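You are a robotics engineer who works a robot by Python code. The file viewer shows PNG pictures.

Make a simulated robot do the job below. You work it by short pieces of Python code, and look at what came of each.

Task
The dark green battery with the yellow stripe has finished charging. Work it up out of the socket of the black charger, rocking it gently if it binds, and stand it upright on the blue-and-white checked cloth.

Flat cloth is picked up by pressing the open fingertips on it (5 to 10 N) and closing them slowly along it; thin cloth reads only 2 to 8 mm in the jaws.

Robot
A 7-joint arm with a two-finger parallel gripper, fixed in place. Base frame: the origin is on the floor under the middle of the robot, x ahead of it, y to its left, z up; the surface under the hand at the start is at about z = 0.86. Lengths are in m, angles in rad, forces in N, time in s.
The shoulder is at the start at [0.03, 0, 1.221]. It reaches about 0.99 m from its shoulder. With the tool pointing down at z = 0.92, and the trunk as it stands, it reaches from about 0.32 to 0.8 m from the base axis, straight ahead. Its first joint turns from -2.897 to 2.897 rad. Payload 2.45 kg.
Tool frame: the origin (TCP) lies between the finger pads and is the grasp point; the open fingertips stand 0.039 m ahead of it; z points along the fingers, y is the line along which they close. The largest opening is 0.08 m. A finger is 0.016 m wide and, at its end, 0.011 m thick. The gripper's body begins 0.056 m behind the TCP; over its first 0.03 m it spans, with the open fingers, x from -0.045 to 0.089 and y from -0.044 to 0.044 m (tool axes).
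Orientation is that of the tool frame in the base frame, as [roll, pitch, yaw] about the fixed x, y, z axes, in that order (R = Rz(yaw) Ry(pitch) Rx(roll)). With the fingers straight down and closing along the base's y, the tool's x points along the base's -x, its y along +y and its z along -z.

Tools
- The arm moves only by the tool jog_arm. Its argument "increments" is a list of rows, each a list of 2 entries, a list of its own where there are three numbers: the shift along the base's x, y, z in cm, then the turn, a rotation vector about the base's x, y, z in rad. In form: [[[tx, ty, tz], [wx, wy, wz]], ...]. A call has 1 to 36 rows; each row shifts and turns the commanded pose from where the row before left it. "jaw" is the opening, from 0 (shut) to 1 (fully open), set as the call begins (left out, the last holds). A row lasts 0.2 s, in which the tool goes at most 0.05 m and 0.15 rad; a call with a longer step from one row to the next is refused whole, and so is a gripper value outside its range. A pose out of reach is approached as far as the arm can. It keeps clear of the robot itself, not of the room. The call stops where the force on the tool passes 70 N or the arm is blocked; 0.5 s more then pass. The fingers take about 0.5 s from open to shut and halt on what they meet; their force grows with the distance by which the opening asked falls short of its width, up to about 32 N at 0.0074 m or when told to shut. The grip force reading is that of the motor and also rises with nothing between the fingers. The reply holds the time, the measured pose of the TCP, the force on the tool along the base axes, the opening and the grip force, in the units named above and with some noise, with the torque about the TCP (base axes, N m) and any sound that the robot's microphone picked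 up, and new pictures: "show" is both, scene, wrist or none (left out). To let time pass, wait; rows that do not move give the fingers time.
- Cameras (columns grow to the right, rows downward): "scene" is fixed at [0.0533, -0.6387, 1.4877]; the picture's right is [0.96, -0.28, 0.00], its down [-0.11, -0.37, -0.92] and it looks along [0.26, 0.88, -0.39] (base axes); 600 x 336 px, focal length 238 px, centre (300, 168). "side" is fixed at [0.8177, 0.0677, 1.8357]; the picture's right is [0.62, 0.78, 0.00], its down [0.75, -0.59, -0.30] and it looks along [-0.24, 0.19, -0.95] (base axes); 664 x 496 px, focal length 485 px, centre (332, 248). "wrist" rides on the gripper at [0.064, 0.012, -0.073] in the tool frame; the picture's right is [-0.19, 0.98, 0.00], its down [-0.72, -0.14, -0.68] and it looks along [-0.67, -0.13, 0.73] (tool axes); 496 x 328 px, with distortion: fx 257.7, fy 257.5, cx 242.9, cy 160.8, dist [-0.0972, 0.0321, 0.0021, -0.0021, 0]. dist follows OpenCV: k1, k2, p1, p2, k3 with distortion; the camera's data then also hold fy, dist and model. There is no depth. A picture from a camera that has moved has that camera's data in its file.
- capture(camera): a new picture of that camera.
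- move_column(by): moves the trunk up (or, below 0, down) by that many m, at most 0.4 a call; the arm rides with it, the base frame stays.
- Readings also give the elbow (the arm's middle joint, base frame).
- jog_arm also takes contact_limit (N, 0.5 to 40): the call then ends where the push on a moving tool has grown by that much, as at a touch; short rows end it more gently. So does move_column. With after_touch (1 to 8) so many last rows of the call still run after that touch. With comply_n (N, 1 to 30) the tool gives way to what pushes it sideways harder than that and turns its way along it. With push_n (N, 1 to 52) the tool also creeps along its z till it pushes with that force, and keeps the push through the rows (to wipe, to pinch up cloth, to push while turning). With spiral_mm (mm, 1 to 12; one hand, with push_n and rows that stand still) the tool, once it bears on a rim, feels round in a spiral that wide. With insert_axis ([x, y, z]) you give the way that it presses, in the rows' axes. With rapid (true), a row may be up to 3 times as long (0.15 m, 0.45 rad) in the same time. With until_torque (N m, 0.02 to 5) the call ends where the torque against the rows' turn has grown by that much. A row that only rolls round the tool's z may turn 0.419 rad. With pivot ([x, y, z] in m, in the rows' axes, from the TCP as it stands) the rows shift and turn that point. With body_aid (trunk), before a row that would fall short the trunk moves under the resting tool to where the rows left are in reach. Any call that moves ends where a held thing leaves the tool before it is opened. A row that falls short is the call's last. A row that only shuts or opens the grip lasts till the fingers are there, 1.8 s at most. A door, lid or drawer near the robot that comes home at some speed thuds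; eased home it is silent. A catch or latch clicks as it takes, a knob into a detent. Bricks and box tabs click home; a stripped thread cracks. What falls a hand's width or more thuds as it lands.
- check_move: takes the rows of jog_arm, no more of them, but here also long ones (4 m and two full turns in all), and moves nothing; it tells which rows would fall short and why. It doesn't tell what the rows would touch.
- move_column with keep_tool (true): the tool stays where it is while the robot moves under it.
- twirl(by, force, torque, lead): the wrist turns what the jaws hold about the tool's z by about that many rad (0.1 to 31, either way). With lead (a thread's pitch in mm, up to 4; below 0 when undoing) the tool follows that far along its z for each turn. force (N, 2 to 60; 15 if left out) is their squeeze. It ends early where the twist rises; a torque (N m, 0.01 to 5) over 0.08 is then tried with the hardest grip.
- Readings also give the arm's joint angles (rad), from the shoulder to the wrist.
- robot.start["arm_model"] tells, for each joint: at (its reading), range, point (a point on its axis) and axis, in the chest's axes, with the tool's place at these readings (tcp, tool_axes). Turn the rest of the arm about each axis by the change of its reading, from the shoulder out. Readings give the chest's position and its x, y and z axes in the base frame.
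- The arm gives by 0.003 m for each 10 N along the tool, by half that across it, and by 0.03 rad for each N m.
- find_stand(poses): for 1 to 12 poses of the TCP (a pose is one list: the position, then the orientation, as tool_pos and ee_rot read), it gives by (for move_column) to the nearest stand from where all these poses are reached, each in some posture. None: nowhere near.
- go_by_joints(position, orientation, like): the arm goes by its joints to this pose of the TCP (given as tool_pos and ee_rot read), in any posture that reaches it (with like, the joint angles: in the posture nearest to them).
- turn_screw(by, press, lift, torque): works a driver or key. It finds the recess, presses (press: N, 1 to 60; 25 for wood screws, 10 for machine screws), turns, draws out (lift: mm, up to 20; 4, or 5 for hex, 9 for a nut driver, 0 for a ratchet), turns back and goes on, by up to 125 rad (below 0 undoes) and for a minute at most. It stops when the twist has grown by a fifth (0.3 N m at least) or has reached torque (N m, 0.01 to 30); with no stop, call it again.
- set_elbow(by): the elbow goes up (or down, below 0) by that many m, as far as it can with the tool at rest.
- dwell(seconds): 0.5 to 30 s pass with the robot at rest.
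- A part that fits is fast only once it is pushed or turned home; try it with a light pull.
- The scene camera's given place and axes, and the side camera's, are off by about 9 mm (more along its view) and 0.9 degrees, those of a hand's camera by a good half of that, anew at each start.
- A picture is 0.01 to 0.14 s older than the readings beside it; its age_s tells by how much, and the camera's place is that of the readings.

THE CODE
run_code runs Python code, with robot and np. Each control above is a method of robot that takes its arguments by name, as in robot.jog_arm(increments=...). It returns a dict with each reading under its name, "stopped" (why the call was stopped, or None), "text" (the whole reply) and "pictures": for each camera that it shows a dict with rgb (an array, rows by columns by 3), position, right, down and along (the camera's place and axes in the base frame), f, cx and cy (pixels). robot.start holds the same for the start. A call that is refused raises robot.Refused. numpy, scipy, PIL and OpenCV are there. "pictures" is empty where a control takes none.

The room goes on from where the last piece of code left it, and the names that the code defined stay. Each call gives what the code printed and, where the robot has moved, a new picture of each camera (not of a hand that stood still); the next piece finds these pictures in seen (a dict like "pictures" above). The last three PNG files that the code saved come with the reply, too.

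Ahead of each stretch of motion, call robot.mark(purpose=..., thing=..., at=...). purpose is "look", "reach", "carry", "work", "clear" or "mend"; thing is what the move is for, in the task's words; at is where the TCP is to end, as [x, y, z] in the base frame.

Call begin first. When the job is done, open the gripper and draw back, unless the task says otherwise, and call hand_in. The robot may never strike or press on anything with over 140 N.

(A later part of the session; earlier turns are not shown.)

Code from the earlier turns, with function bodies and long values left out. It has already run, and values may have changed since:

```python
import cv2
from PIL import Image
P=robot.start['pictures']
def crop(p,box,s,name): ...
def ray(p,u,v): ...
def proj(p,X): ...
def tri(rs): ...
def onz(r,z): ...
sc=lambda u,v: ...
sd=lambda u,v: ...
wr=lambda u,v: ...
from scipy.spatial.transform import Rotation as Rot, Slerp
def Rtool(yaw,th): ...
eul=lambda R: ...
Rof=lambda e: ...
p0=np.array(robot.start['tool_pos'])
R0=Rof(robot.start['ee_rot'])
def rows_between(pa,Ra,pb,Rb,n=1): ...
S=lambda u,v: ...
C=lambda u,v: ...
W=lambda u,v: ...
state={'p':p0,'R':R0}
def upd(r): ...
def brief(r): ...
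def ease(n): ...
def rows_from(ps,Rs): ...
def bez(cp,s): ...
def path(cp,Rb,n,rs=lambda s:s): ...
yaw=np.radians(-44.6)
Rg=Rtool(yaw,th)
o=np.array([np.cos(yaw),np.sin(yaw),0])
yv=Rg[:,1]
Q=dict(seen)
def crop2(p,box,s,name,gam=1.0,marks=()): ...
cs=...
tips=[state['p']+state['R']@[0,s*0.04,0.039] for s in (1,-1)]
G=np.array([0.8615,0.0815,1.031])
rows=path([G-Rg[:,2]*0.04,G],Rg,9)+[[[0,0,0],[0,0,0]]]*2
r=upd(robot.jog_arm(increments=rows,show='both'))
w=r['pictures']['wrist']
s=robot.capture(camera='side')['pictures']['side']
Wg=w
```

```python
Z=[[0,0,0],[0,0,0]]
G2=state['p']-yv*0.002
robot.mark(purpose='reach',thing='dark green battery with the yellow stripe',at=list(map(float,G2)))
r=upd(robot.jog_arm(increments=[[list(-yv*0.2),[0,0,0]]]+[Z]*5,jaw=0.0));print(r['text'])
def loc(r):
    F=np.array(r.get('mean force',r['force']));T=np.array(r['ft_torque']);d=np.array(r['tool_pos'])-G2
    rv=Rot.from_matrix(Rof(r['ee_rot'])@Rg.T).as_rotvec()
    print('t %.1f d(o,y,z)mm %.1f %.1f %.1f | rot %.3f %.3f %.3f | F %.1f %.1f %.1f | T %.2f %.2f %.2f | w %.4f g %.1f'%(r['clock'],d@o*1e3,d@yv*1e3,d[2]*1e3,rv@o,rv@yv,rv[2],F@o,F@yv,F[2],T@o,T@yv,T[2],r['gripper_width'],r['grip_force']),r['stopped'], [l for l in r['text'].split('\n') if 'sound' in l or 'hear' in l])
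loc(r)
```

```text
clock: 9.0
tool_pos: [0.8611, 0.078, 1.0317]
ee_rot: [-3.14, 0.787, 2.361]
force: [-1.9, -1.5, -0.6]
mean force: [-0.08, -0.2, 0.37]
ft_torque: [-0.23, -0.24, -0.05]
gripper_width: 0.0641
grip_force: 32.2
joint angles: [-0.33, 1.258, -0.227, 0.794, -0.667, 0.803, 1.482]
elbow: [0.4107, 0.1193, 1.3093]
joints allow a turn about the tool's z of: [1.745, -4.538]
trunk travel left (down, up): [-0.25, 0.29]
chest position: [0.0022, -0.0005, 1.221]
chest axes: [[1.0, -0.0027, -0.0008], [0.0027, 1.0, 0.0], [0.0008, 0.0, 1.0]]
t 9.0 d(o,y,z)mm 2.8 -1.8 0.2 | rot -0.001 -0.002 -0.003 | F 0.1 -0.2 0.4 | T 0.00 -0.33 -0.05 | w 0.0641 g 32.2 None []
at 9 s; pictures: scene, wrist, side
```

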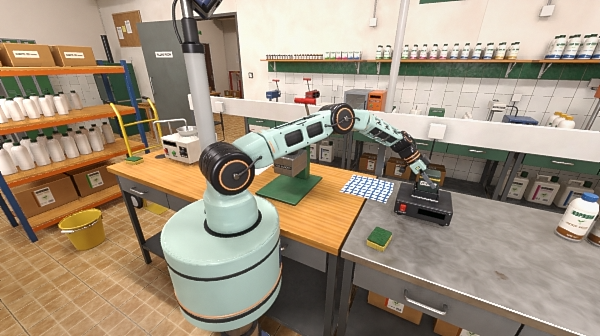

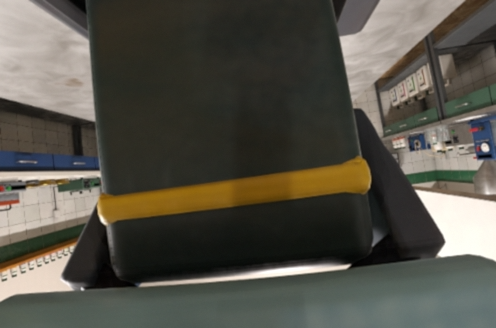

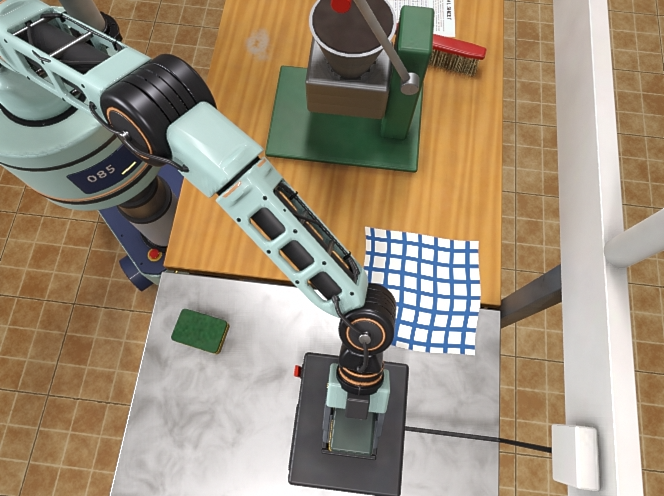

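```python
G2=state['p'].copy(); Wgrip=seen['wrist']
robot.mark(purpose='work',thing='dark green battery with the yellow stripe',at=list(map(float,G2+[0,0,0.02])))
r=upd(robot.jog_arm(increments=[[[0,0,0.2],[0,0,0]]]*10,contact_limit=16));print(r['text']);loc(r)
```

```text
clock: 12.1
tool_pos: [0.8608, 0.0797, 1.0527]
ee_rot: [-3.139, 0.786, 2.363]
force: [0.2, 0.0, -5.7]
ft_torque: [0.0, 0.0, 0.0]
gripper_width: 0.0641
grip_force: 32.0
joint angles: [-0.328, 1.227, -0.223, 0.799, -0.658, 0.82, 1.459]
elbow: [0.4066, 0.1189, 1.3207]
joints allow a turn about the tool's z of: [1.92, -4.538]
trunk travel left (down, up): [-0.25, 0.29]
chest position: [0.0006, 0.0002, 1.2203]
chest axes: [[1.0, -0.0001, -0.0007], [0.0001, 1.0, -0.0002], [0.0007, 0.0002, 1.0]]
t 12.1 d(o,y,z)mm -1.4 1.0 21.0 | rot -0.002 -0.001 -0.002 | F 0.1 0.1 -5.7 | T 0.00 0.00 0.00 | w 0.0641 g 32.0 None []
at 12 s; pictures: scene, wrist, side
```

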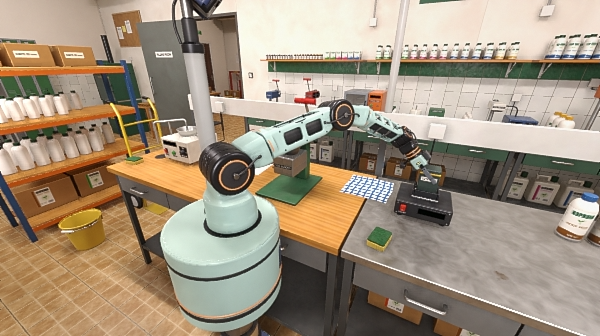

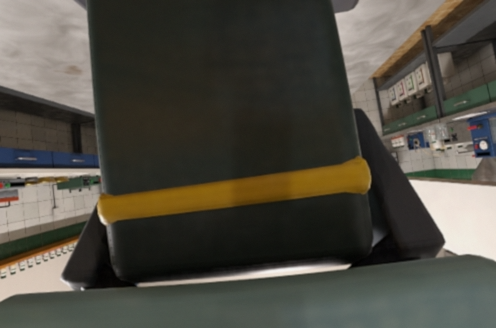

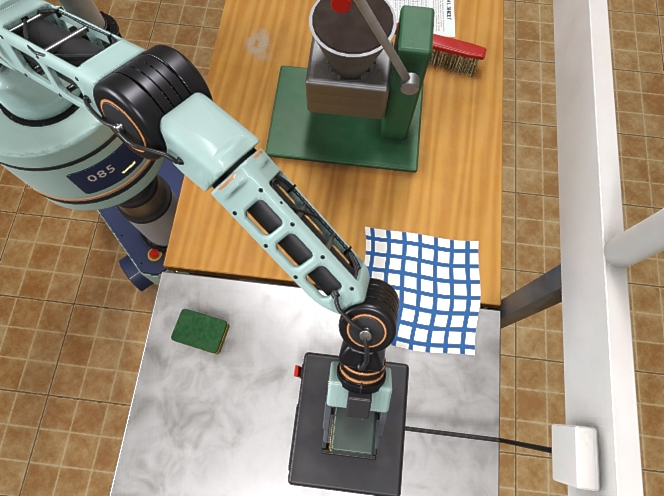

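```python
robot.mark(purpose='work',thing='dark green battery with the yellow stripe',at=list(map(float,state['p']+[0,0,0.05])))
r=upd(robot.jog_arm(increments=[[[0,0,0.5],[0,0,0]]]*10,contact_limit=10,show='both'));print(r['text']);loc(r)
crop2(r['pictures']['scene'],(370,120,470,230),9,'c.png',0.7)
```

```text
clock: 14.6
tool_pos: [0.861, 0.0807, 1.0972]
ee_rot: [-3.141, 0.786, 2.364]
force: [0.7, 0.4, -0.2]
ft_torque: [-0.01, 0.02, 0.0]
gripper_width: 0.0143
grip_force: 1.9
joint angles: [-0.325, 1.171, -0.213, 0.796, -0.642, 0.864, 1.407]
elbow: [0.3995, 0.1151, 1.3436]
joints allow a turn about the tool's z of: [1.745, -4.538]
trunk travel left (down, up): [-0.25, 0.29]
chest position: [0.0003, 0.0002, 1.2203]
chest axes: [[1.0, -0.0001, -0.0005], [0.0001, 1.0, -0.0002], [0.0005, 0.0002, 1.0]]
stopped in row 10: the held thing left the tool; the commanded pose is now the measured one
t 14.6 d(o,y,z)mm -2.0 1.9 65.5 | rot -0.000 -0.001 0.000 | F 0.2 0.8 -0.2 | T -0.02 0.01 0.00 | w 0.0143 g 1.9 stopped in row 10: the held thing left the tool; the commanded pose is now the measured one []
at 15 s; pictures: scene, wrist, side, c.png
```

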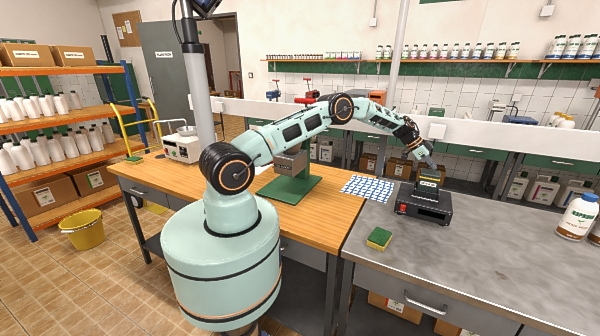

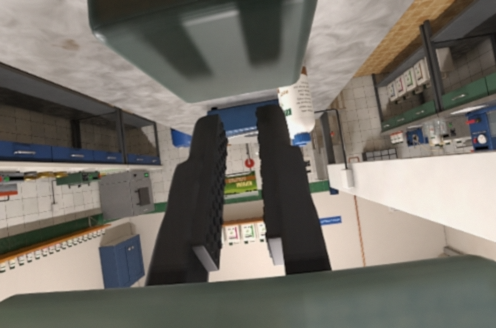

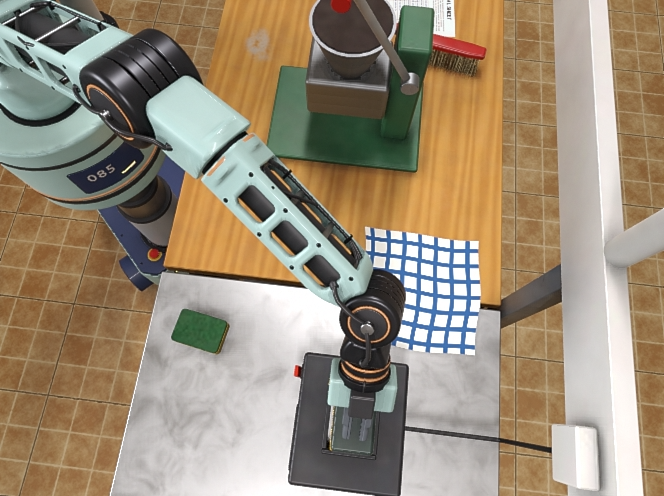

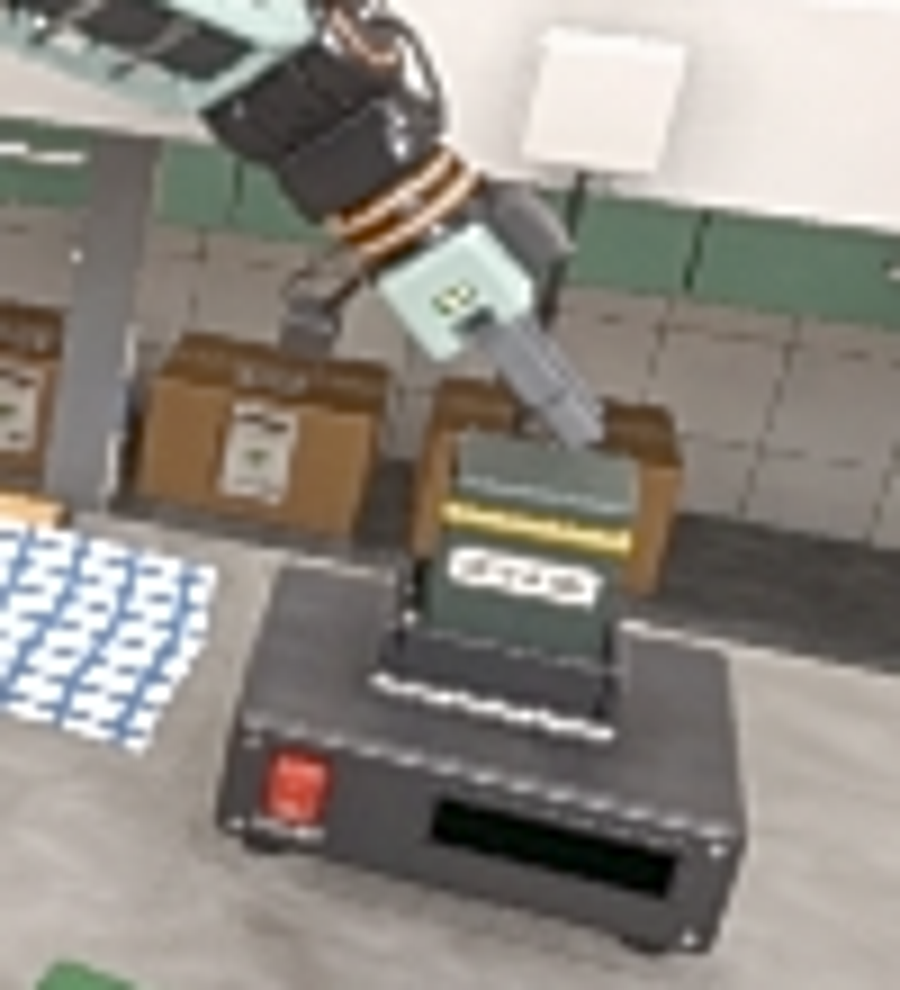

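```python
N=dict(seen)
crop2(P['side'],(300,370,410,480),5,'t1.png',0.7);crop2(N['side'],(300,370,410,480),5,'t2.png',0.7)
Image.fromarray(np.hstack([np.array(Image.open('t1.png')),np.array(Image.open('t2.png'))])).save('a.png')
crop2(P['scene'],(390,150,460,230),8,'t1.png',0.7);crop2(N['scene'],(390,150,460,230),8,'t2.png',0.7)
Image.fromarray(np.hstack([np.array(Image.open('t1.png')),np.array(Image.open('t2.png'))])).save('b.png')
Bc=(np.array([0.8102,0.0836,1.0426])+np.array([0.8557,0.1292,1.0427]))/2+o*0.0375
print(Bc,G2)
corn=[np.array([Bc[0],Bc[1],1.059])+o*a*0.0375+yv*b*0.032 for a in (1,-1) for b in (1,-1)]
crop2(N['wrist'],(0,0,496,328),2,'c.png',0.6,corn)
```

```text
[0.8597 0.0801 1.0427] [0.8611 0.078  1.0317]
at 15 s; pictures: t2.png, b.png, c.png
```

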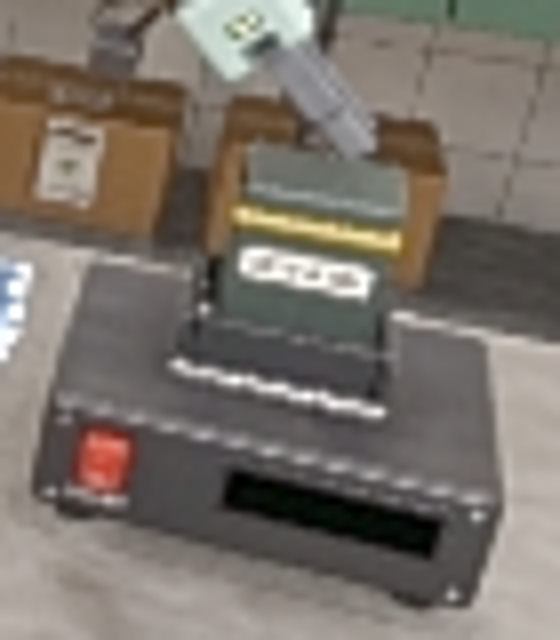

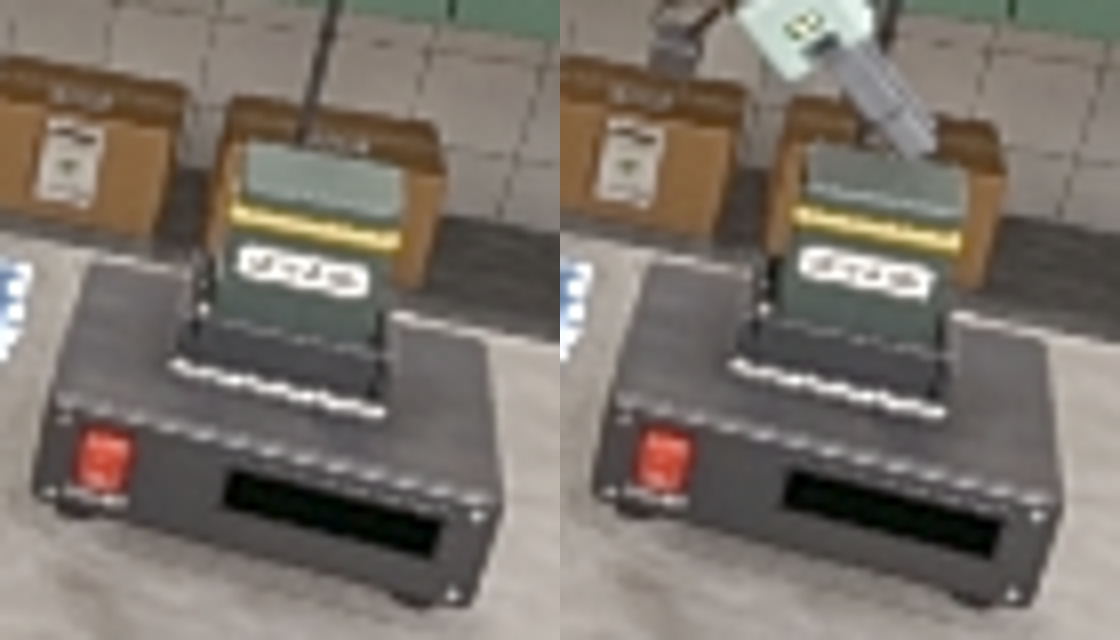

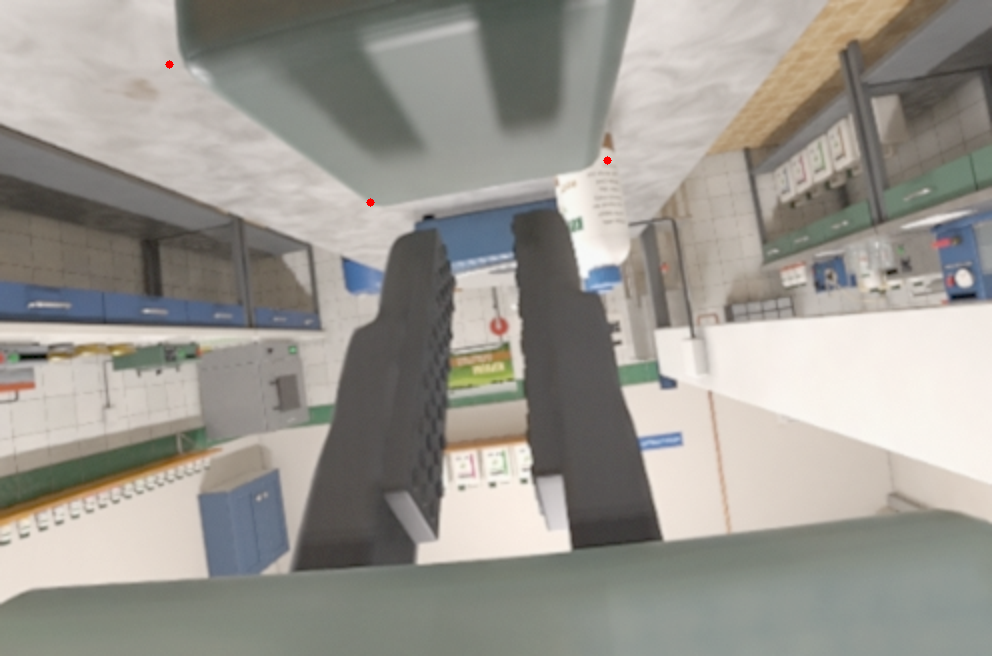

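```python
G3=np.array([0.8606,0.0795,1.028])
robot.mark(purpose='mend',thing='dark green battery with the yellow stripe',at=list(map(float,G3)))
r=upd(robot.jog_arm(increments=[Z],jaw=1.0));loc(r)
if r['gripper_width']>0.077:
    r=upd(robot.jog_arm(increments=path([G3],Rg,8)));loc(r)
    if np.linalg.norm(r['force'])<3 and r['stopped'] is None:
        r=upd(robot.jog_arm(increments=[Z]*4,jaw=0.0));loc(r);print(r['text'])
```

```text
t 15.6 d(o,y,z)mm -2.8 0.9 63.5 | rot -0.001 -0.001 -0.000 | F -0.2 0.0 0.1 | T 0.01 0.01 0.02 | w 0.0798 g 0.1 None []
t 17.8 d(o,y,z)mm -1.8 1.1 -2.7 | rot -0.000 -0.002 -0.001 | F -0.4 -0.2 0.1 | T 0.00 0.01 0.01 | w 0.0798 g 0.1 None []
t 19.3 d(o,y,z)mm -1.5 0.8 -2.8 | rot -0.001 -0.001 -0.001 | F -0.1 -0.4 0.1 | T 0.11 -0.06 0.01 | w 0.0638 g 32.1 None []
clock: 19.3
tool_pos: [0.8606, 0.0796, 1.0289]
ee_rot: [-3.14, 0.786, 2.363]
force: [-1.3, -0.6, -0.6]
mean force: [-0.36, -0.25, 0.11]
ft_torque: [0.04, -0.12, 0.01]
gripper_width: 0.0638
grip_force: 32.1
joint angles: [-0.332, 1.272, -0.241, 0.775, -0.644, 0.805, 1.471]
elbow: [0.4099, 0.1198, 1.3036]
joints allow a turn about the tool's z of: [1.745, -4.538]
trunk travel left (down, up): [-0.25, 0.29]
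chest position: [0.0003, 0.0001, 1.2203]
chest axes: [[1.0, -0.0001, -0.0004], [0.0001, 1.0, -0.0001], [0.0004, 0.0001, 1.0]]
at 19 s; pictures: scene, wrist, side
```

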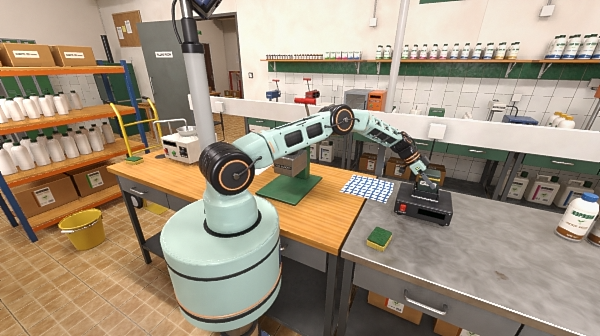

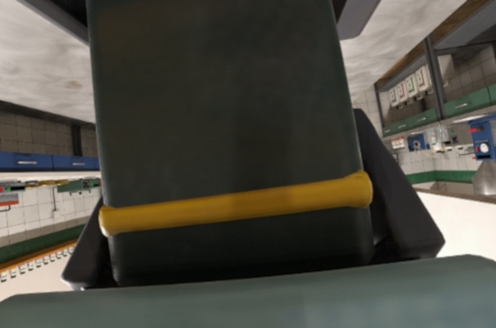

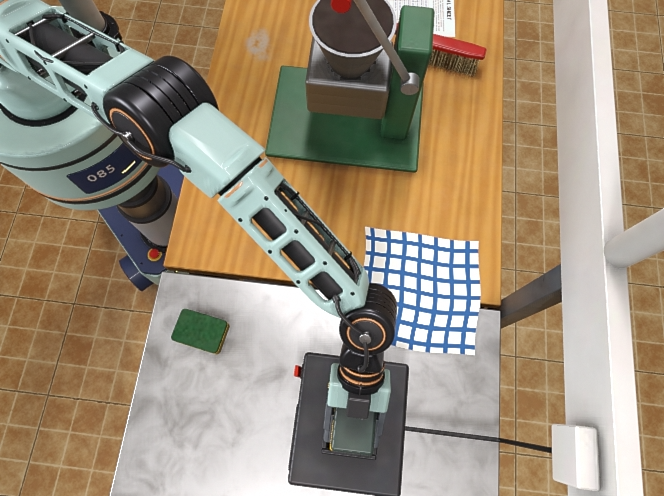

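```python
def stripe(p):
    a=np.asarray(p['rgb']).astype(float)
    out=[]
    for u in (140,230,320):
        c=a[:,u-4:u+5].mean(1); m=np.clip(c[:,0]-c[:,2]-35,0,None)
        out.append(round(float((m*np.arange(len(m))).sum()/max(m.sum(),1e-6)),1))
    return out
print('grip',stripe(seen['wrist'])); G2=state['p'].copy()
robot.mark(purpose='work',thing='dark green battery with the yellow stripe',at=list(map(float,G2+[0,0,0.035])))
r=upd(robot.jog_arm(increments=[[[0,0,0.25],[0,0,0]]]*14,jaw=0.0,contact_limit=16,show='both'));loc(r)
print('now',stripe(r['pictures']['wrist']))
crop2(r['pictures']['scene'],(370,120,470,230),9,'c.png',0.7)
```

```text
grip [216.1, 205.4, 193.7]
t 22.5 d(o,y,z)mm 0.1 -0.4 33.2 | rot -0.003 0.001 -0.002 | F -0.1 -0.2 -6.6 | T -0.00 -0.01 -0.02 | w 0.0638 g 31.7 None []
now [216.1, 205.5, 194.0]
at 23 s; pictures: scene, wrist, side, c.png
```

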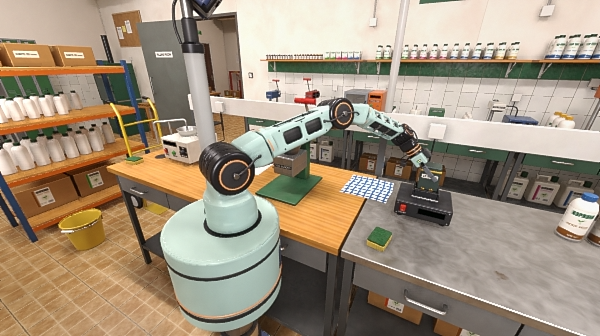

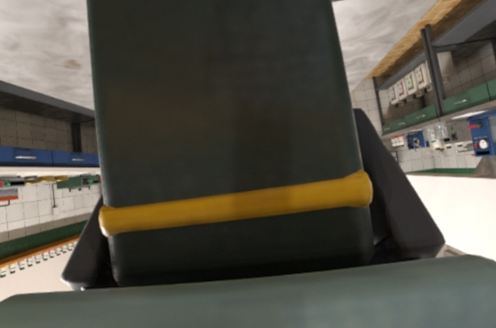

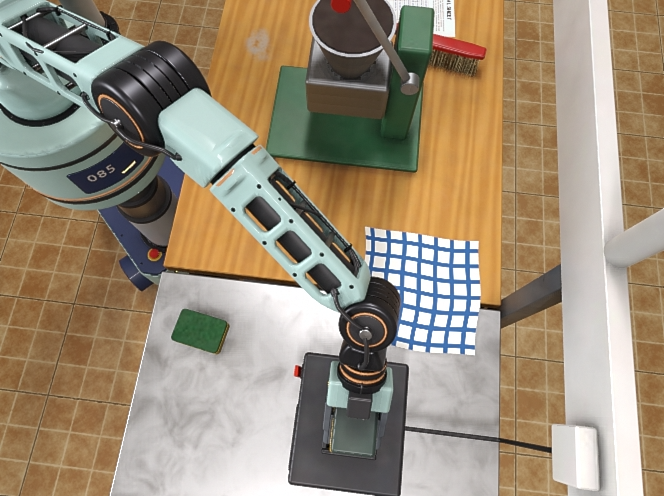

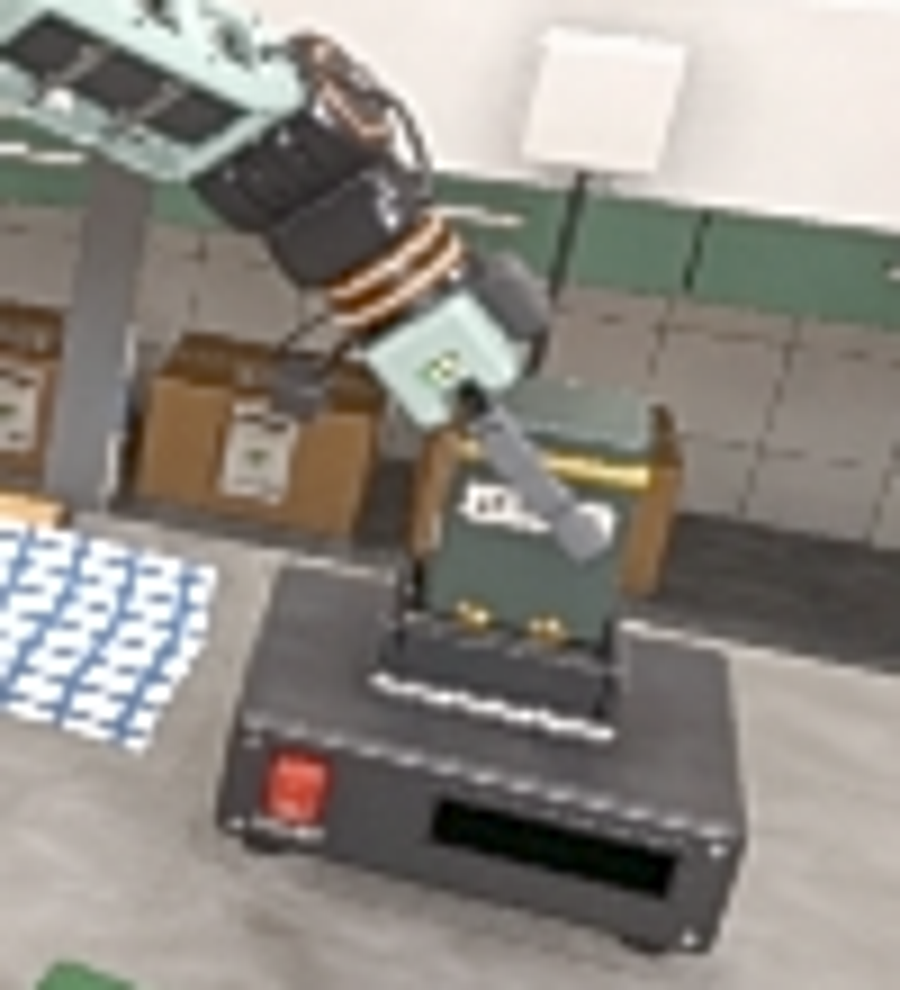

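```python
robot.mark(purpose='work',thing='dark green battery with the yellow stripe',at=list(map(float,state['p']+[0,0,0.025])))
r=upd(robot.jog_arm(increments=[[[0,0,0.25],[0,0,0]]]*10,jaw=0.0,contact_limit=10,show='both'));loc(r)
print('now',stripe(r['pictures']['wrist']))
crop2(r['pictures']['scene'],(370,120,470,230),9,'c.png',0.7)
```

```text
t 25.1 d(o,y,z)mm 1.1 -0.3 59.5 | rot -0.002 -0.001 -0.000 | F 0.4 0.2 -5.0 | T -0.05 -0.02 0.03 | w 0.0638 g 31.7 None []
now [216.2, 205.6, 194.0]
at 25 s; pictures: scene, wrist, side, c.png
```

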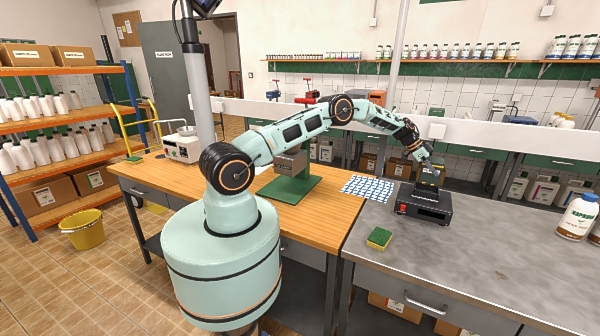

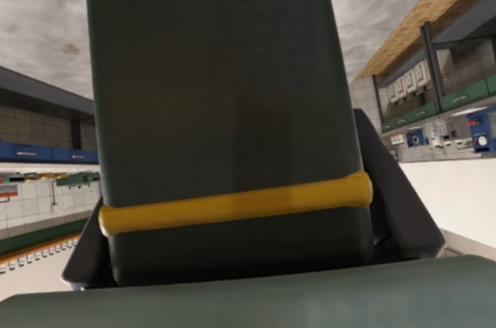

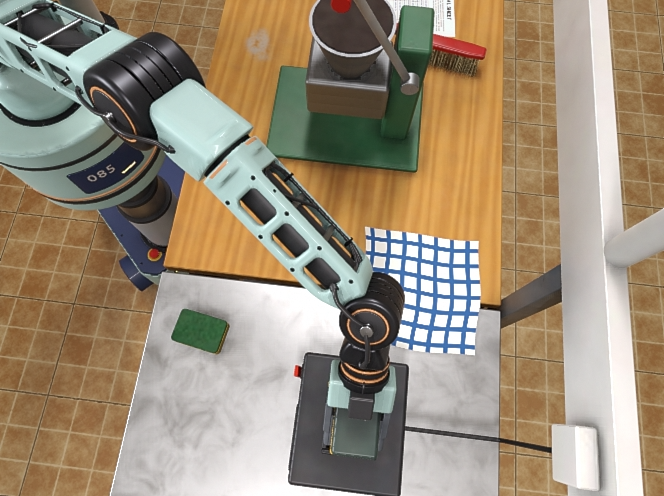

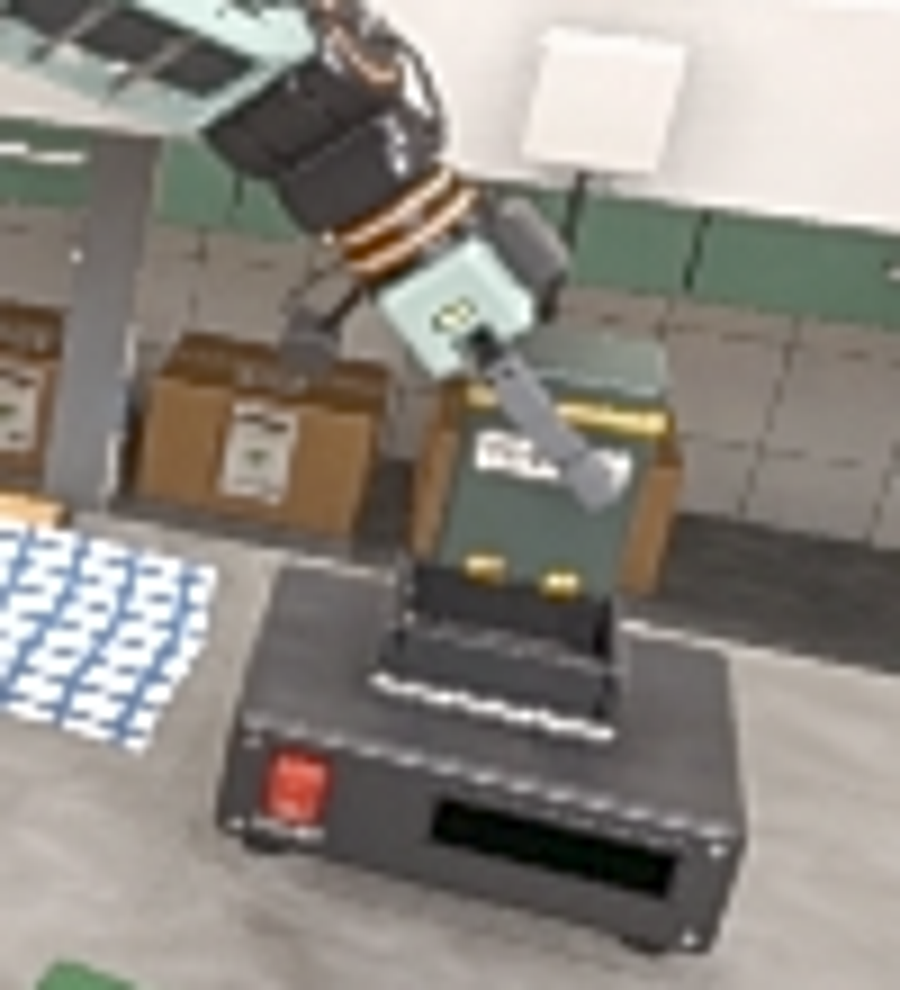

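```python
T=np.array([0.724,0.372,0.956])
yaw2=np.radians(15); Rp=Rot.from_rotvec([0,0,yaw2-yaw]).as_matrix()@Rg
cp=[[0.79,0.21,1.10],[T[0],T[1],1.06],T]
rows=path(cp,Rp,22)
for s in np.linspace(0,1,11):
    q=bez([state['p']]+cp,s); print(round(s,1),q,'along o %.3f'%((q-G2)@o),'bottom %.3f'%(q[2]-0.076))
chk=robot.check_move(increments=rows)['text'];print(chk)
if 'every row is in reach' in chk:
    robot.mark(purpose='carry',thing='dark green battery with the yellow stripe',at=list(map(float,T)))
    r=upd(robot.jog_arm(increments=rows,jaw=0.0,show='both'));print(r['text'])
    print('now',stripe(r['pictures']['wrist']))
    crop2(r['pictures']['scene'],(310,120,430,220),8,'c.png',0.8)
```

```text
0.0 [0.8612 0.0786 1.0884] along o 0.001 bottom 1.012
0.1 [0.8401 0.1187 1.0903] along o -0.042 bottom 1.014
0.2 [0.8196 0.1596 1.0891] along o -0.085 bottom 1.013
0.3 [0.8002 0.1999 1.0846] along o -0.128 bottom 1.009
0.4 [0.7821 0.2386 1.0768] along o -0.168 bottom 1.001
0.5 [0.7659 0.2746 1.0655] along o -0.204 bottom 0.990
0.6 [0.7518 0.3066 1.0509] along o -0.237 bottom 0.975
0.7 [0.7402 0.3335 1.0327] along o -0.264 bottom 0.957
0.8 [0.7314 0.3541 1.0108] along o -0.285 bottom 0.935
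0.9 [0.7259 0.3673 0.9853] along o -0.298 bottom 0.909
1.0 [0.724 0.372 0.956] along o -0.303 bottom 0.880
every row is in reach
clock: 29.9
tool_pos: [0.7231, 0.3738, 0.9549]
ee_rot: [3.133, 0.787, -2.887]
force: [-0.4, 0.1, -6.2]
ft_torque: [0.02, -0.01, -0.01]
gripper_width: 0.0638
grip_force: 31.5
joint angles: [-0.859, 1.182, -0.529, 1.354, -0.995, -0.119, 1.595]
elbow: [0.2982, 0.2812, 1.3409]
joints allow a turn about the tool's z of: [5.236, -5.76]
trunk travel left (down, up): [-0.25, 0.29]
chest position: [0.0009, -0.0, 1.2177]
chest axes: [[1.0, -0.0001, -0.0007], [0.0001, 1.0, -0.0004], [0.0007, 0.0004, 1.0]]
now [215.4, 204.9, 193.2]
at 30 s; pictures: scene, wrist, side, c.png
```

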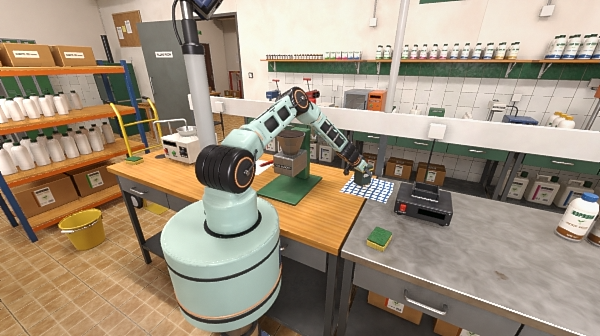

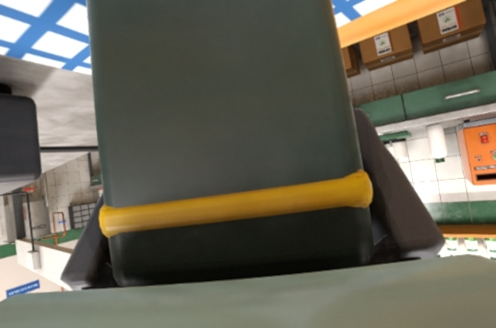

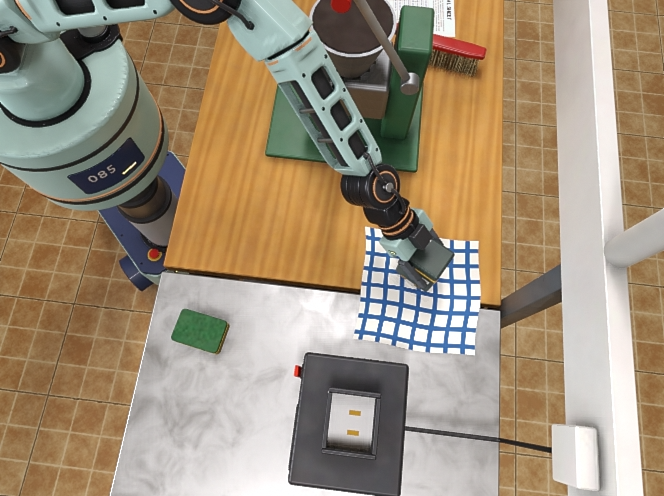

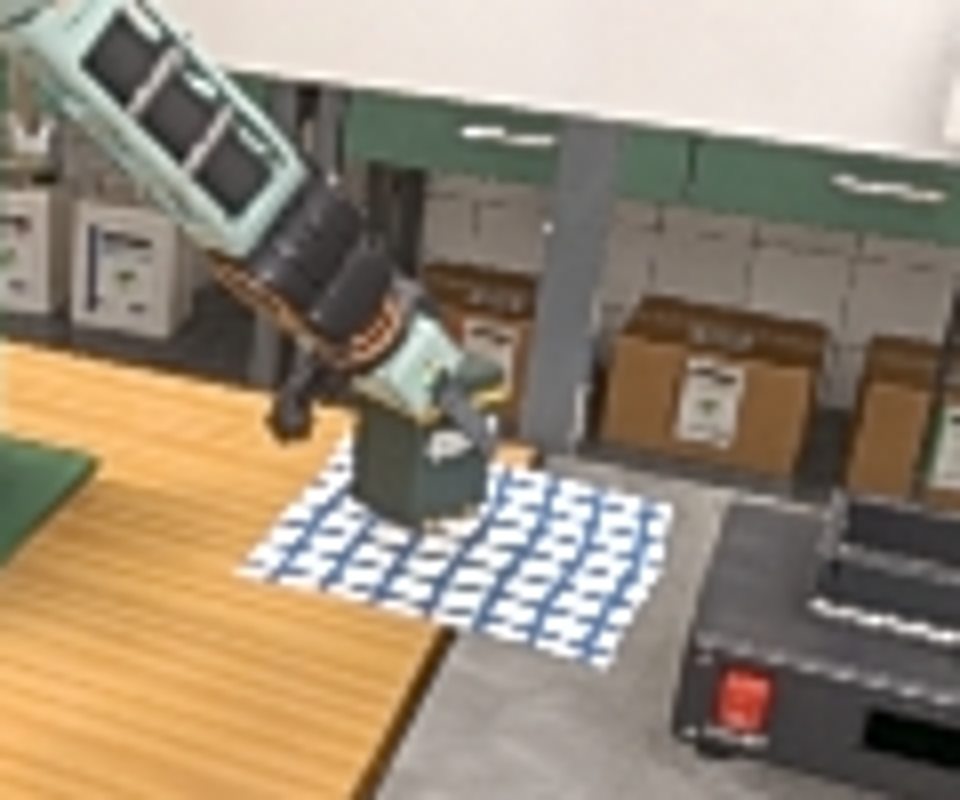

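```python
print(proj(P['side'],[0.723,0.374,0.862]))
robot.mark(purpose='carry',thing='dark green battery with the yellow stripe',at=[0.724,0.372,0.935])
r=upd(robot.jog_arm(increments=[[[0,0,-0.4],[0,0,0]]]*2+[[[0,0,-0.2],[0,0,0]]]*14,jaw=0.0,contact_limit=5,show='both'));print(r['text'])
print('now',stripe(r['pictures']['wrist']))
crop2(r['pictures']['scene'],(310,120,430,220),8,'c.png',0.8)
```

```text
[419.3257 269.3881]
clock: 32.6
tool_pos: [0.7233, 0.3744, 0.9355]
ee_rot: [3.136, 0.788, -2.884]
force: [0.1, -1.4, -2.5]
ft_torque: [-0.02, 0.02, 0.03]
gripper_width: 0.0638
grip_force: 32.6
joint angles: [-0.876, 1.23, -0.56, 1.335, -0.944, -0.14, 1.587]
elbow: [0.299, 0.2869, 1.3214]
joints allow a turn about the tool's z of: [5.236, -5.76]
trunk travel left (down, up): [-0.247, 0.293]
chest position: [0.0008, -0.0001, 1.2177]
chest axes: [[1.0, -0.0001, -0.0006], [0.0001, 1.0, -0.0002], [0.0006, 0.0002, 1.0]]
stopped in row 11: the force on the tool changed by as much as was asked; the commanded pose now lies on the row's line, as far along as the tool got
now [215.4, 204.9, 193.0]
at 33 s; pictures: scene, wrist, side, c.png
```

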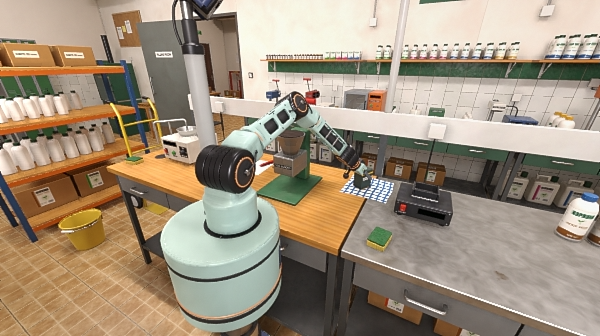

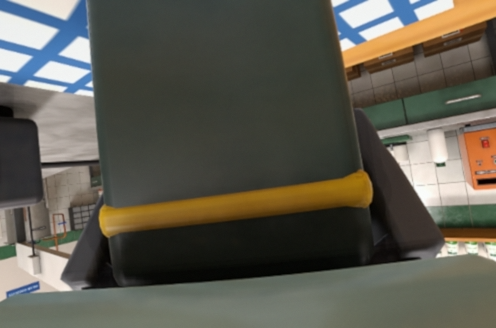

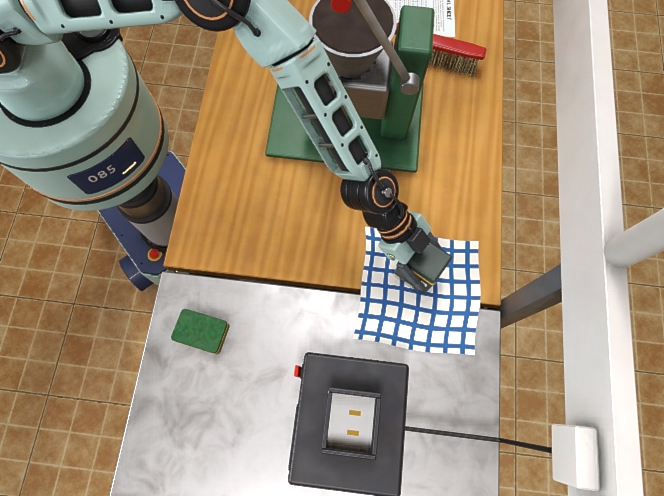

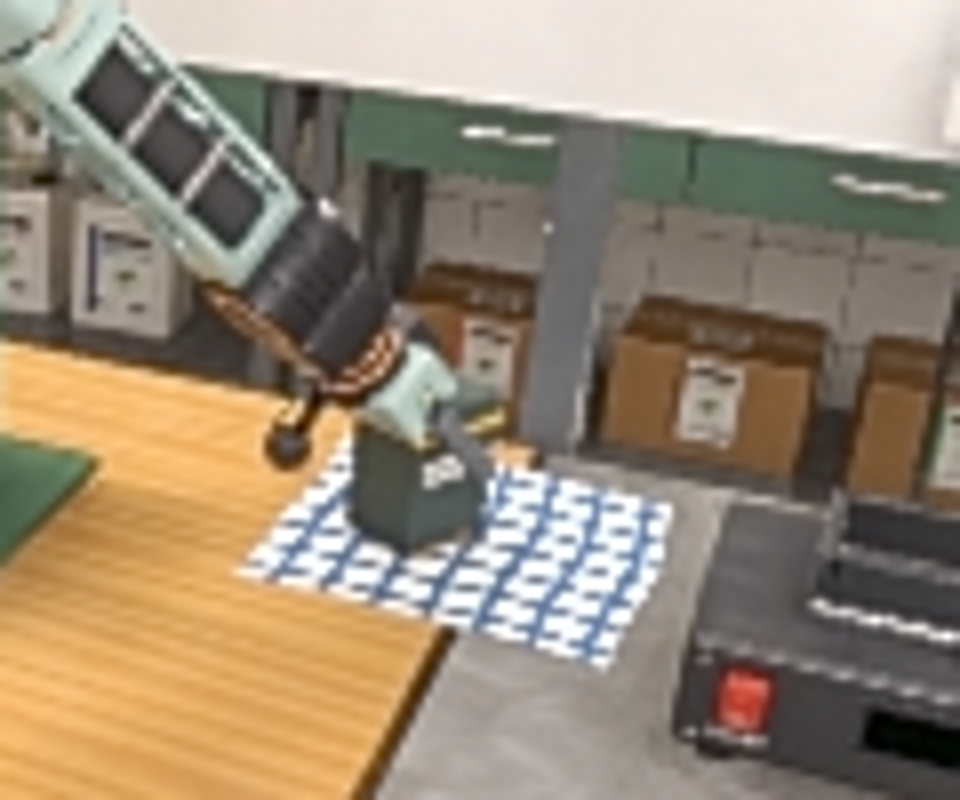

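```python
zt=state['R'][:,2];p=state['p'].copy()
E=np.array([0.66,0.325,1.09])
robot.mark(purpose='clear',thing='dark green battery with the yellow stripe',at=list(map(float,E)))
r=upd(robot.jog_arm(increments=[Z],jaw=1.0));brief(r)
if r['gripper_width']>0.077:
    rows=path([p-zt*0.05+[0,0,0.015],p-zt*0.085+[0,0,0.05],E],state['R'],11)
    r=upd(robot.jog_arm(increments=rows,show='both'));print(r['text'])
    crop2(r['pictures']['scene'],(320,120,470,240),7,'a.png',0.8)
    crop2(robot.capture(camera='side')['pictures']['side'],(270,190,520,496),3,'b.png',0.8)
```

```text
t 33.4 pos [0.7221 0.3737 0.9367] F [0.2, -0.1, -0.3] T [0.0, -0.01, 0.02] w 0.0796 g 0.1 stop None
clock: 36.7
tool_pos: [0.6614, 0.3242, 1.0886]
ee_rot: [3.137, 0.784, -2.885]
force: [-0.3, 0.1, -0.3]
ft_torque: [0.0, 0.03, 0.0]
gripper_width: 0.0796
grip_force: 0.0
joint angles: [-0.925, 0.806, -0.56, 1.721, -1.051, -0.126, 1.504]
elbow: [0.2388, 0.2417, 1.4746]
joints allow a turn about the tool's z of: [4.189, -5.585]
trunk travel left (down, up): [-0.247, 0.293]
chest position: [0.0005, -0.0002, 1.2177]
chest axes: [[1.0, -0.0001, -0.0003], [0.0001, 1.0, -0.0002], [0.0003, 0.0002, 1.0]]
at 37 s; pictures: scene, wrist, side, a.png, b.png
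```

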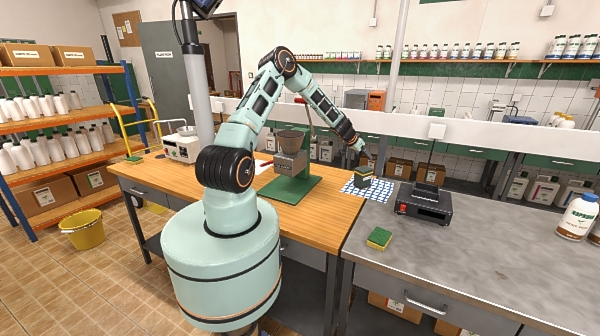

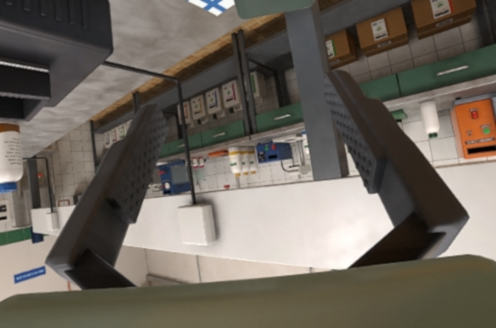

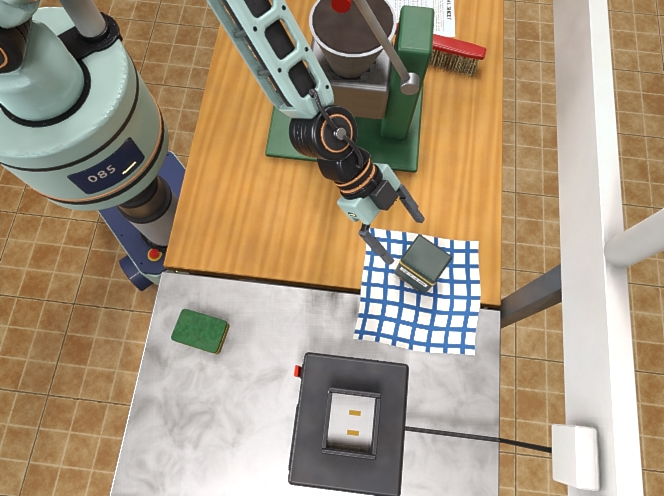

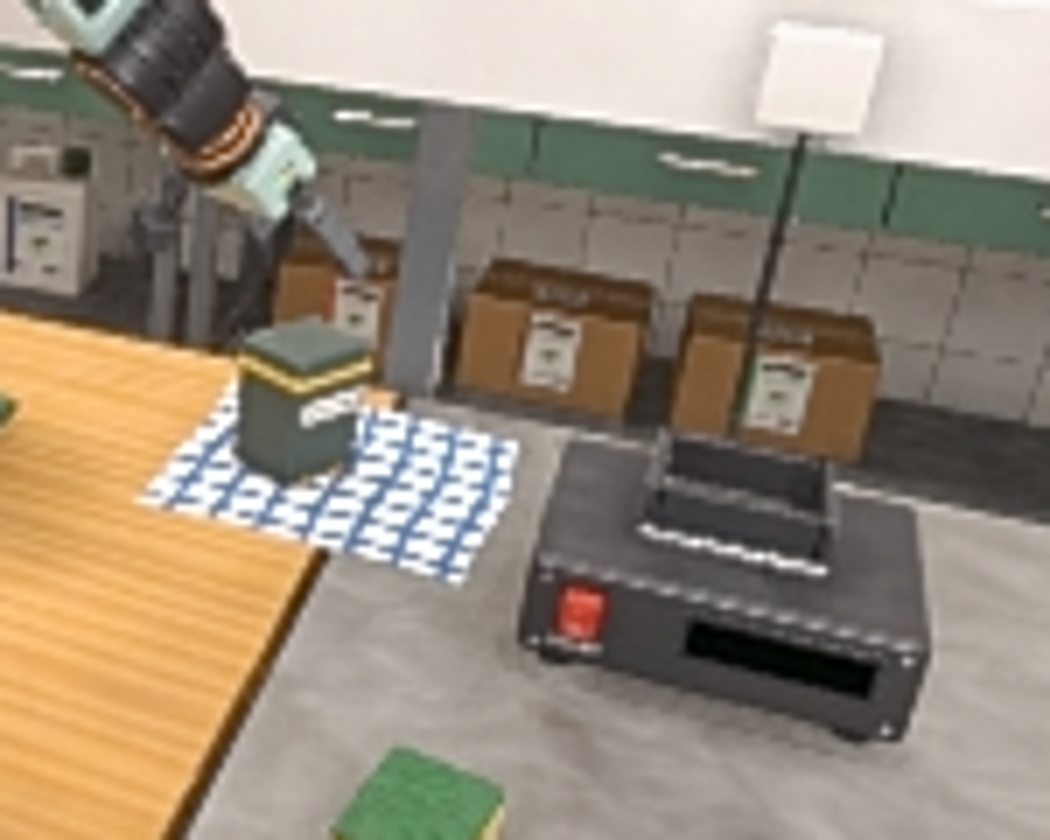

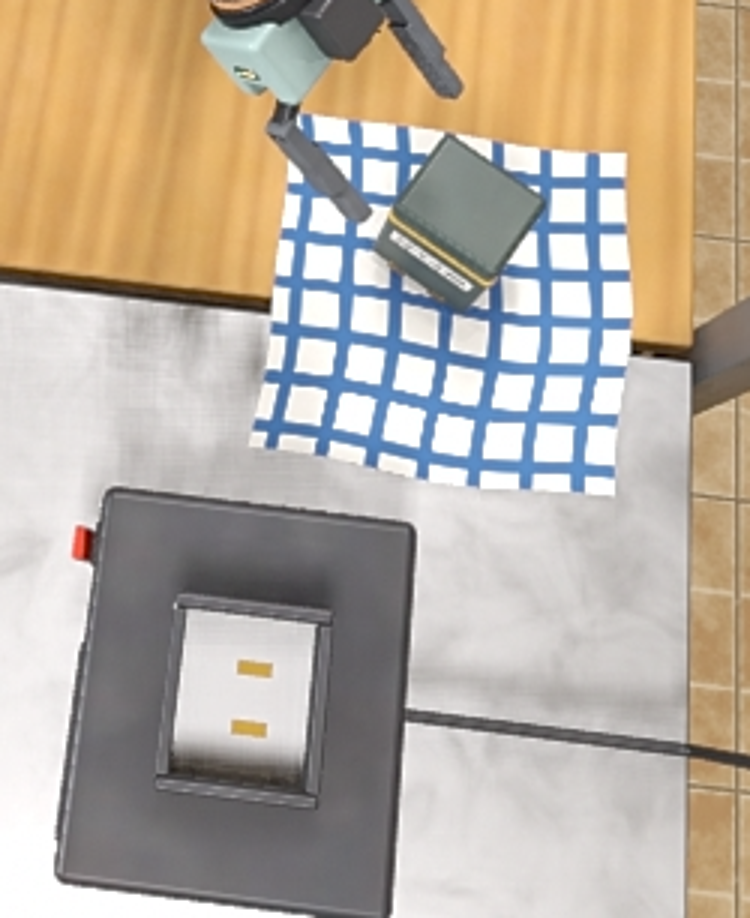

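Request:
hand_in()

```text
Handed in.
```

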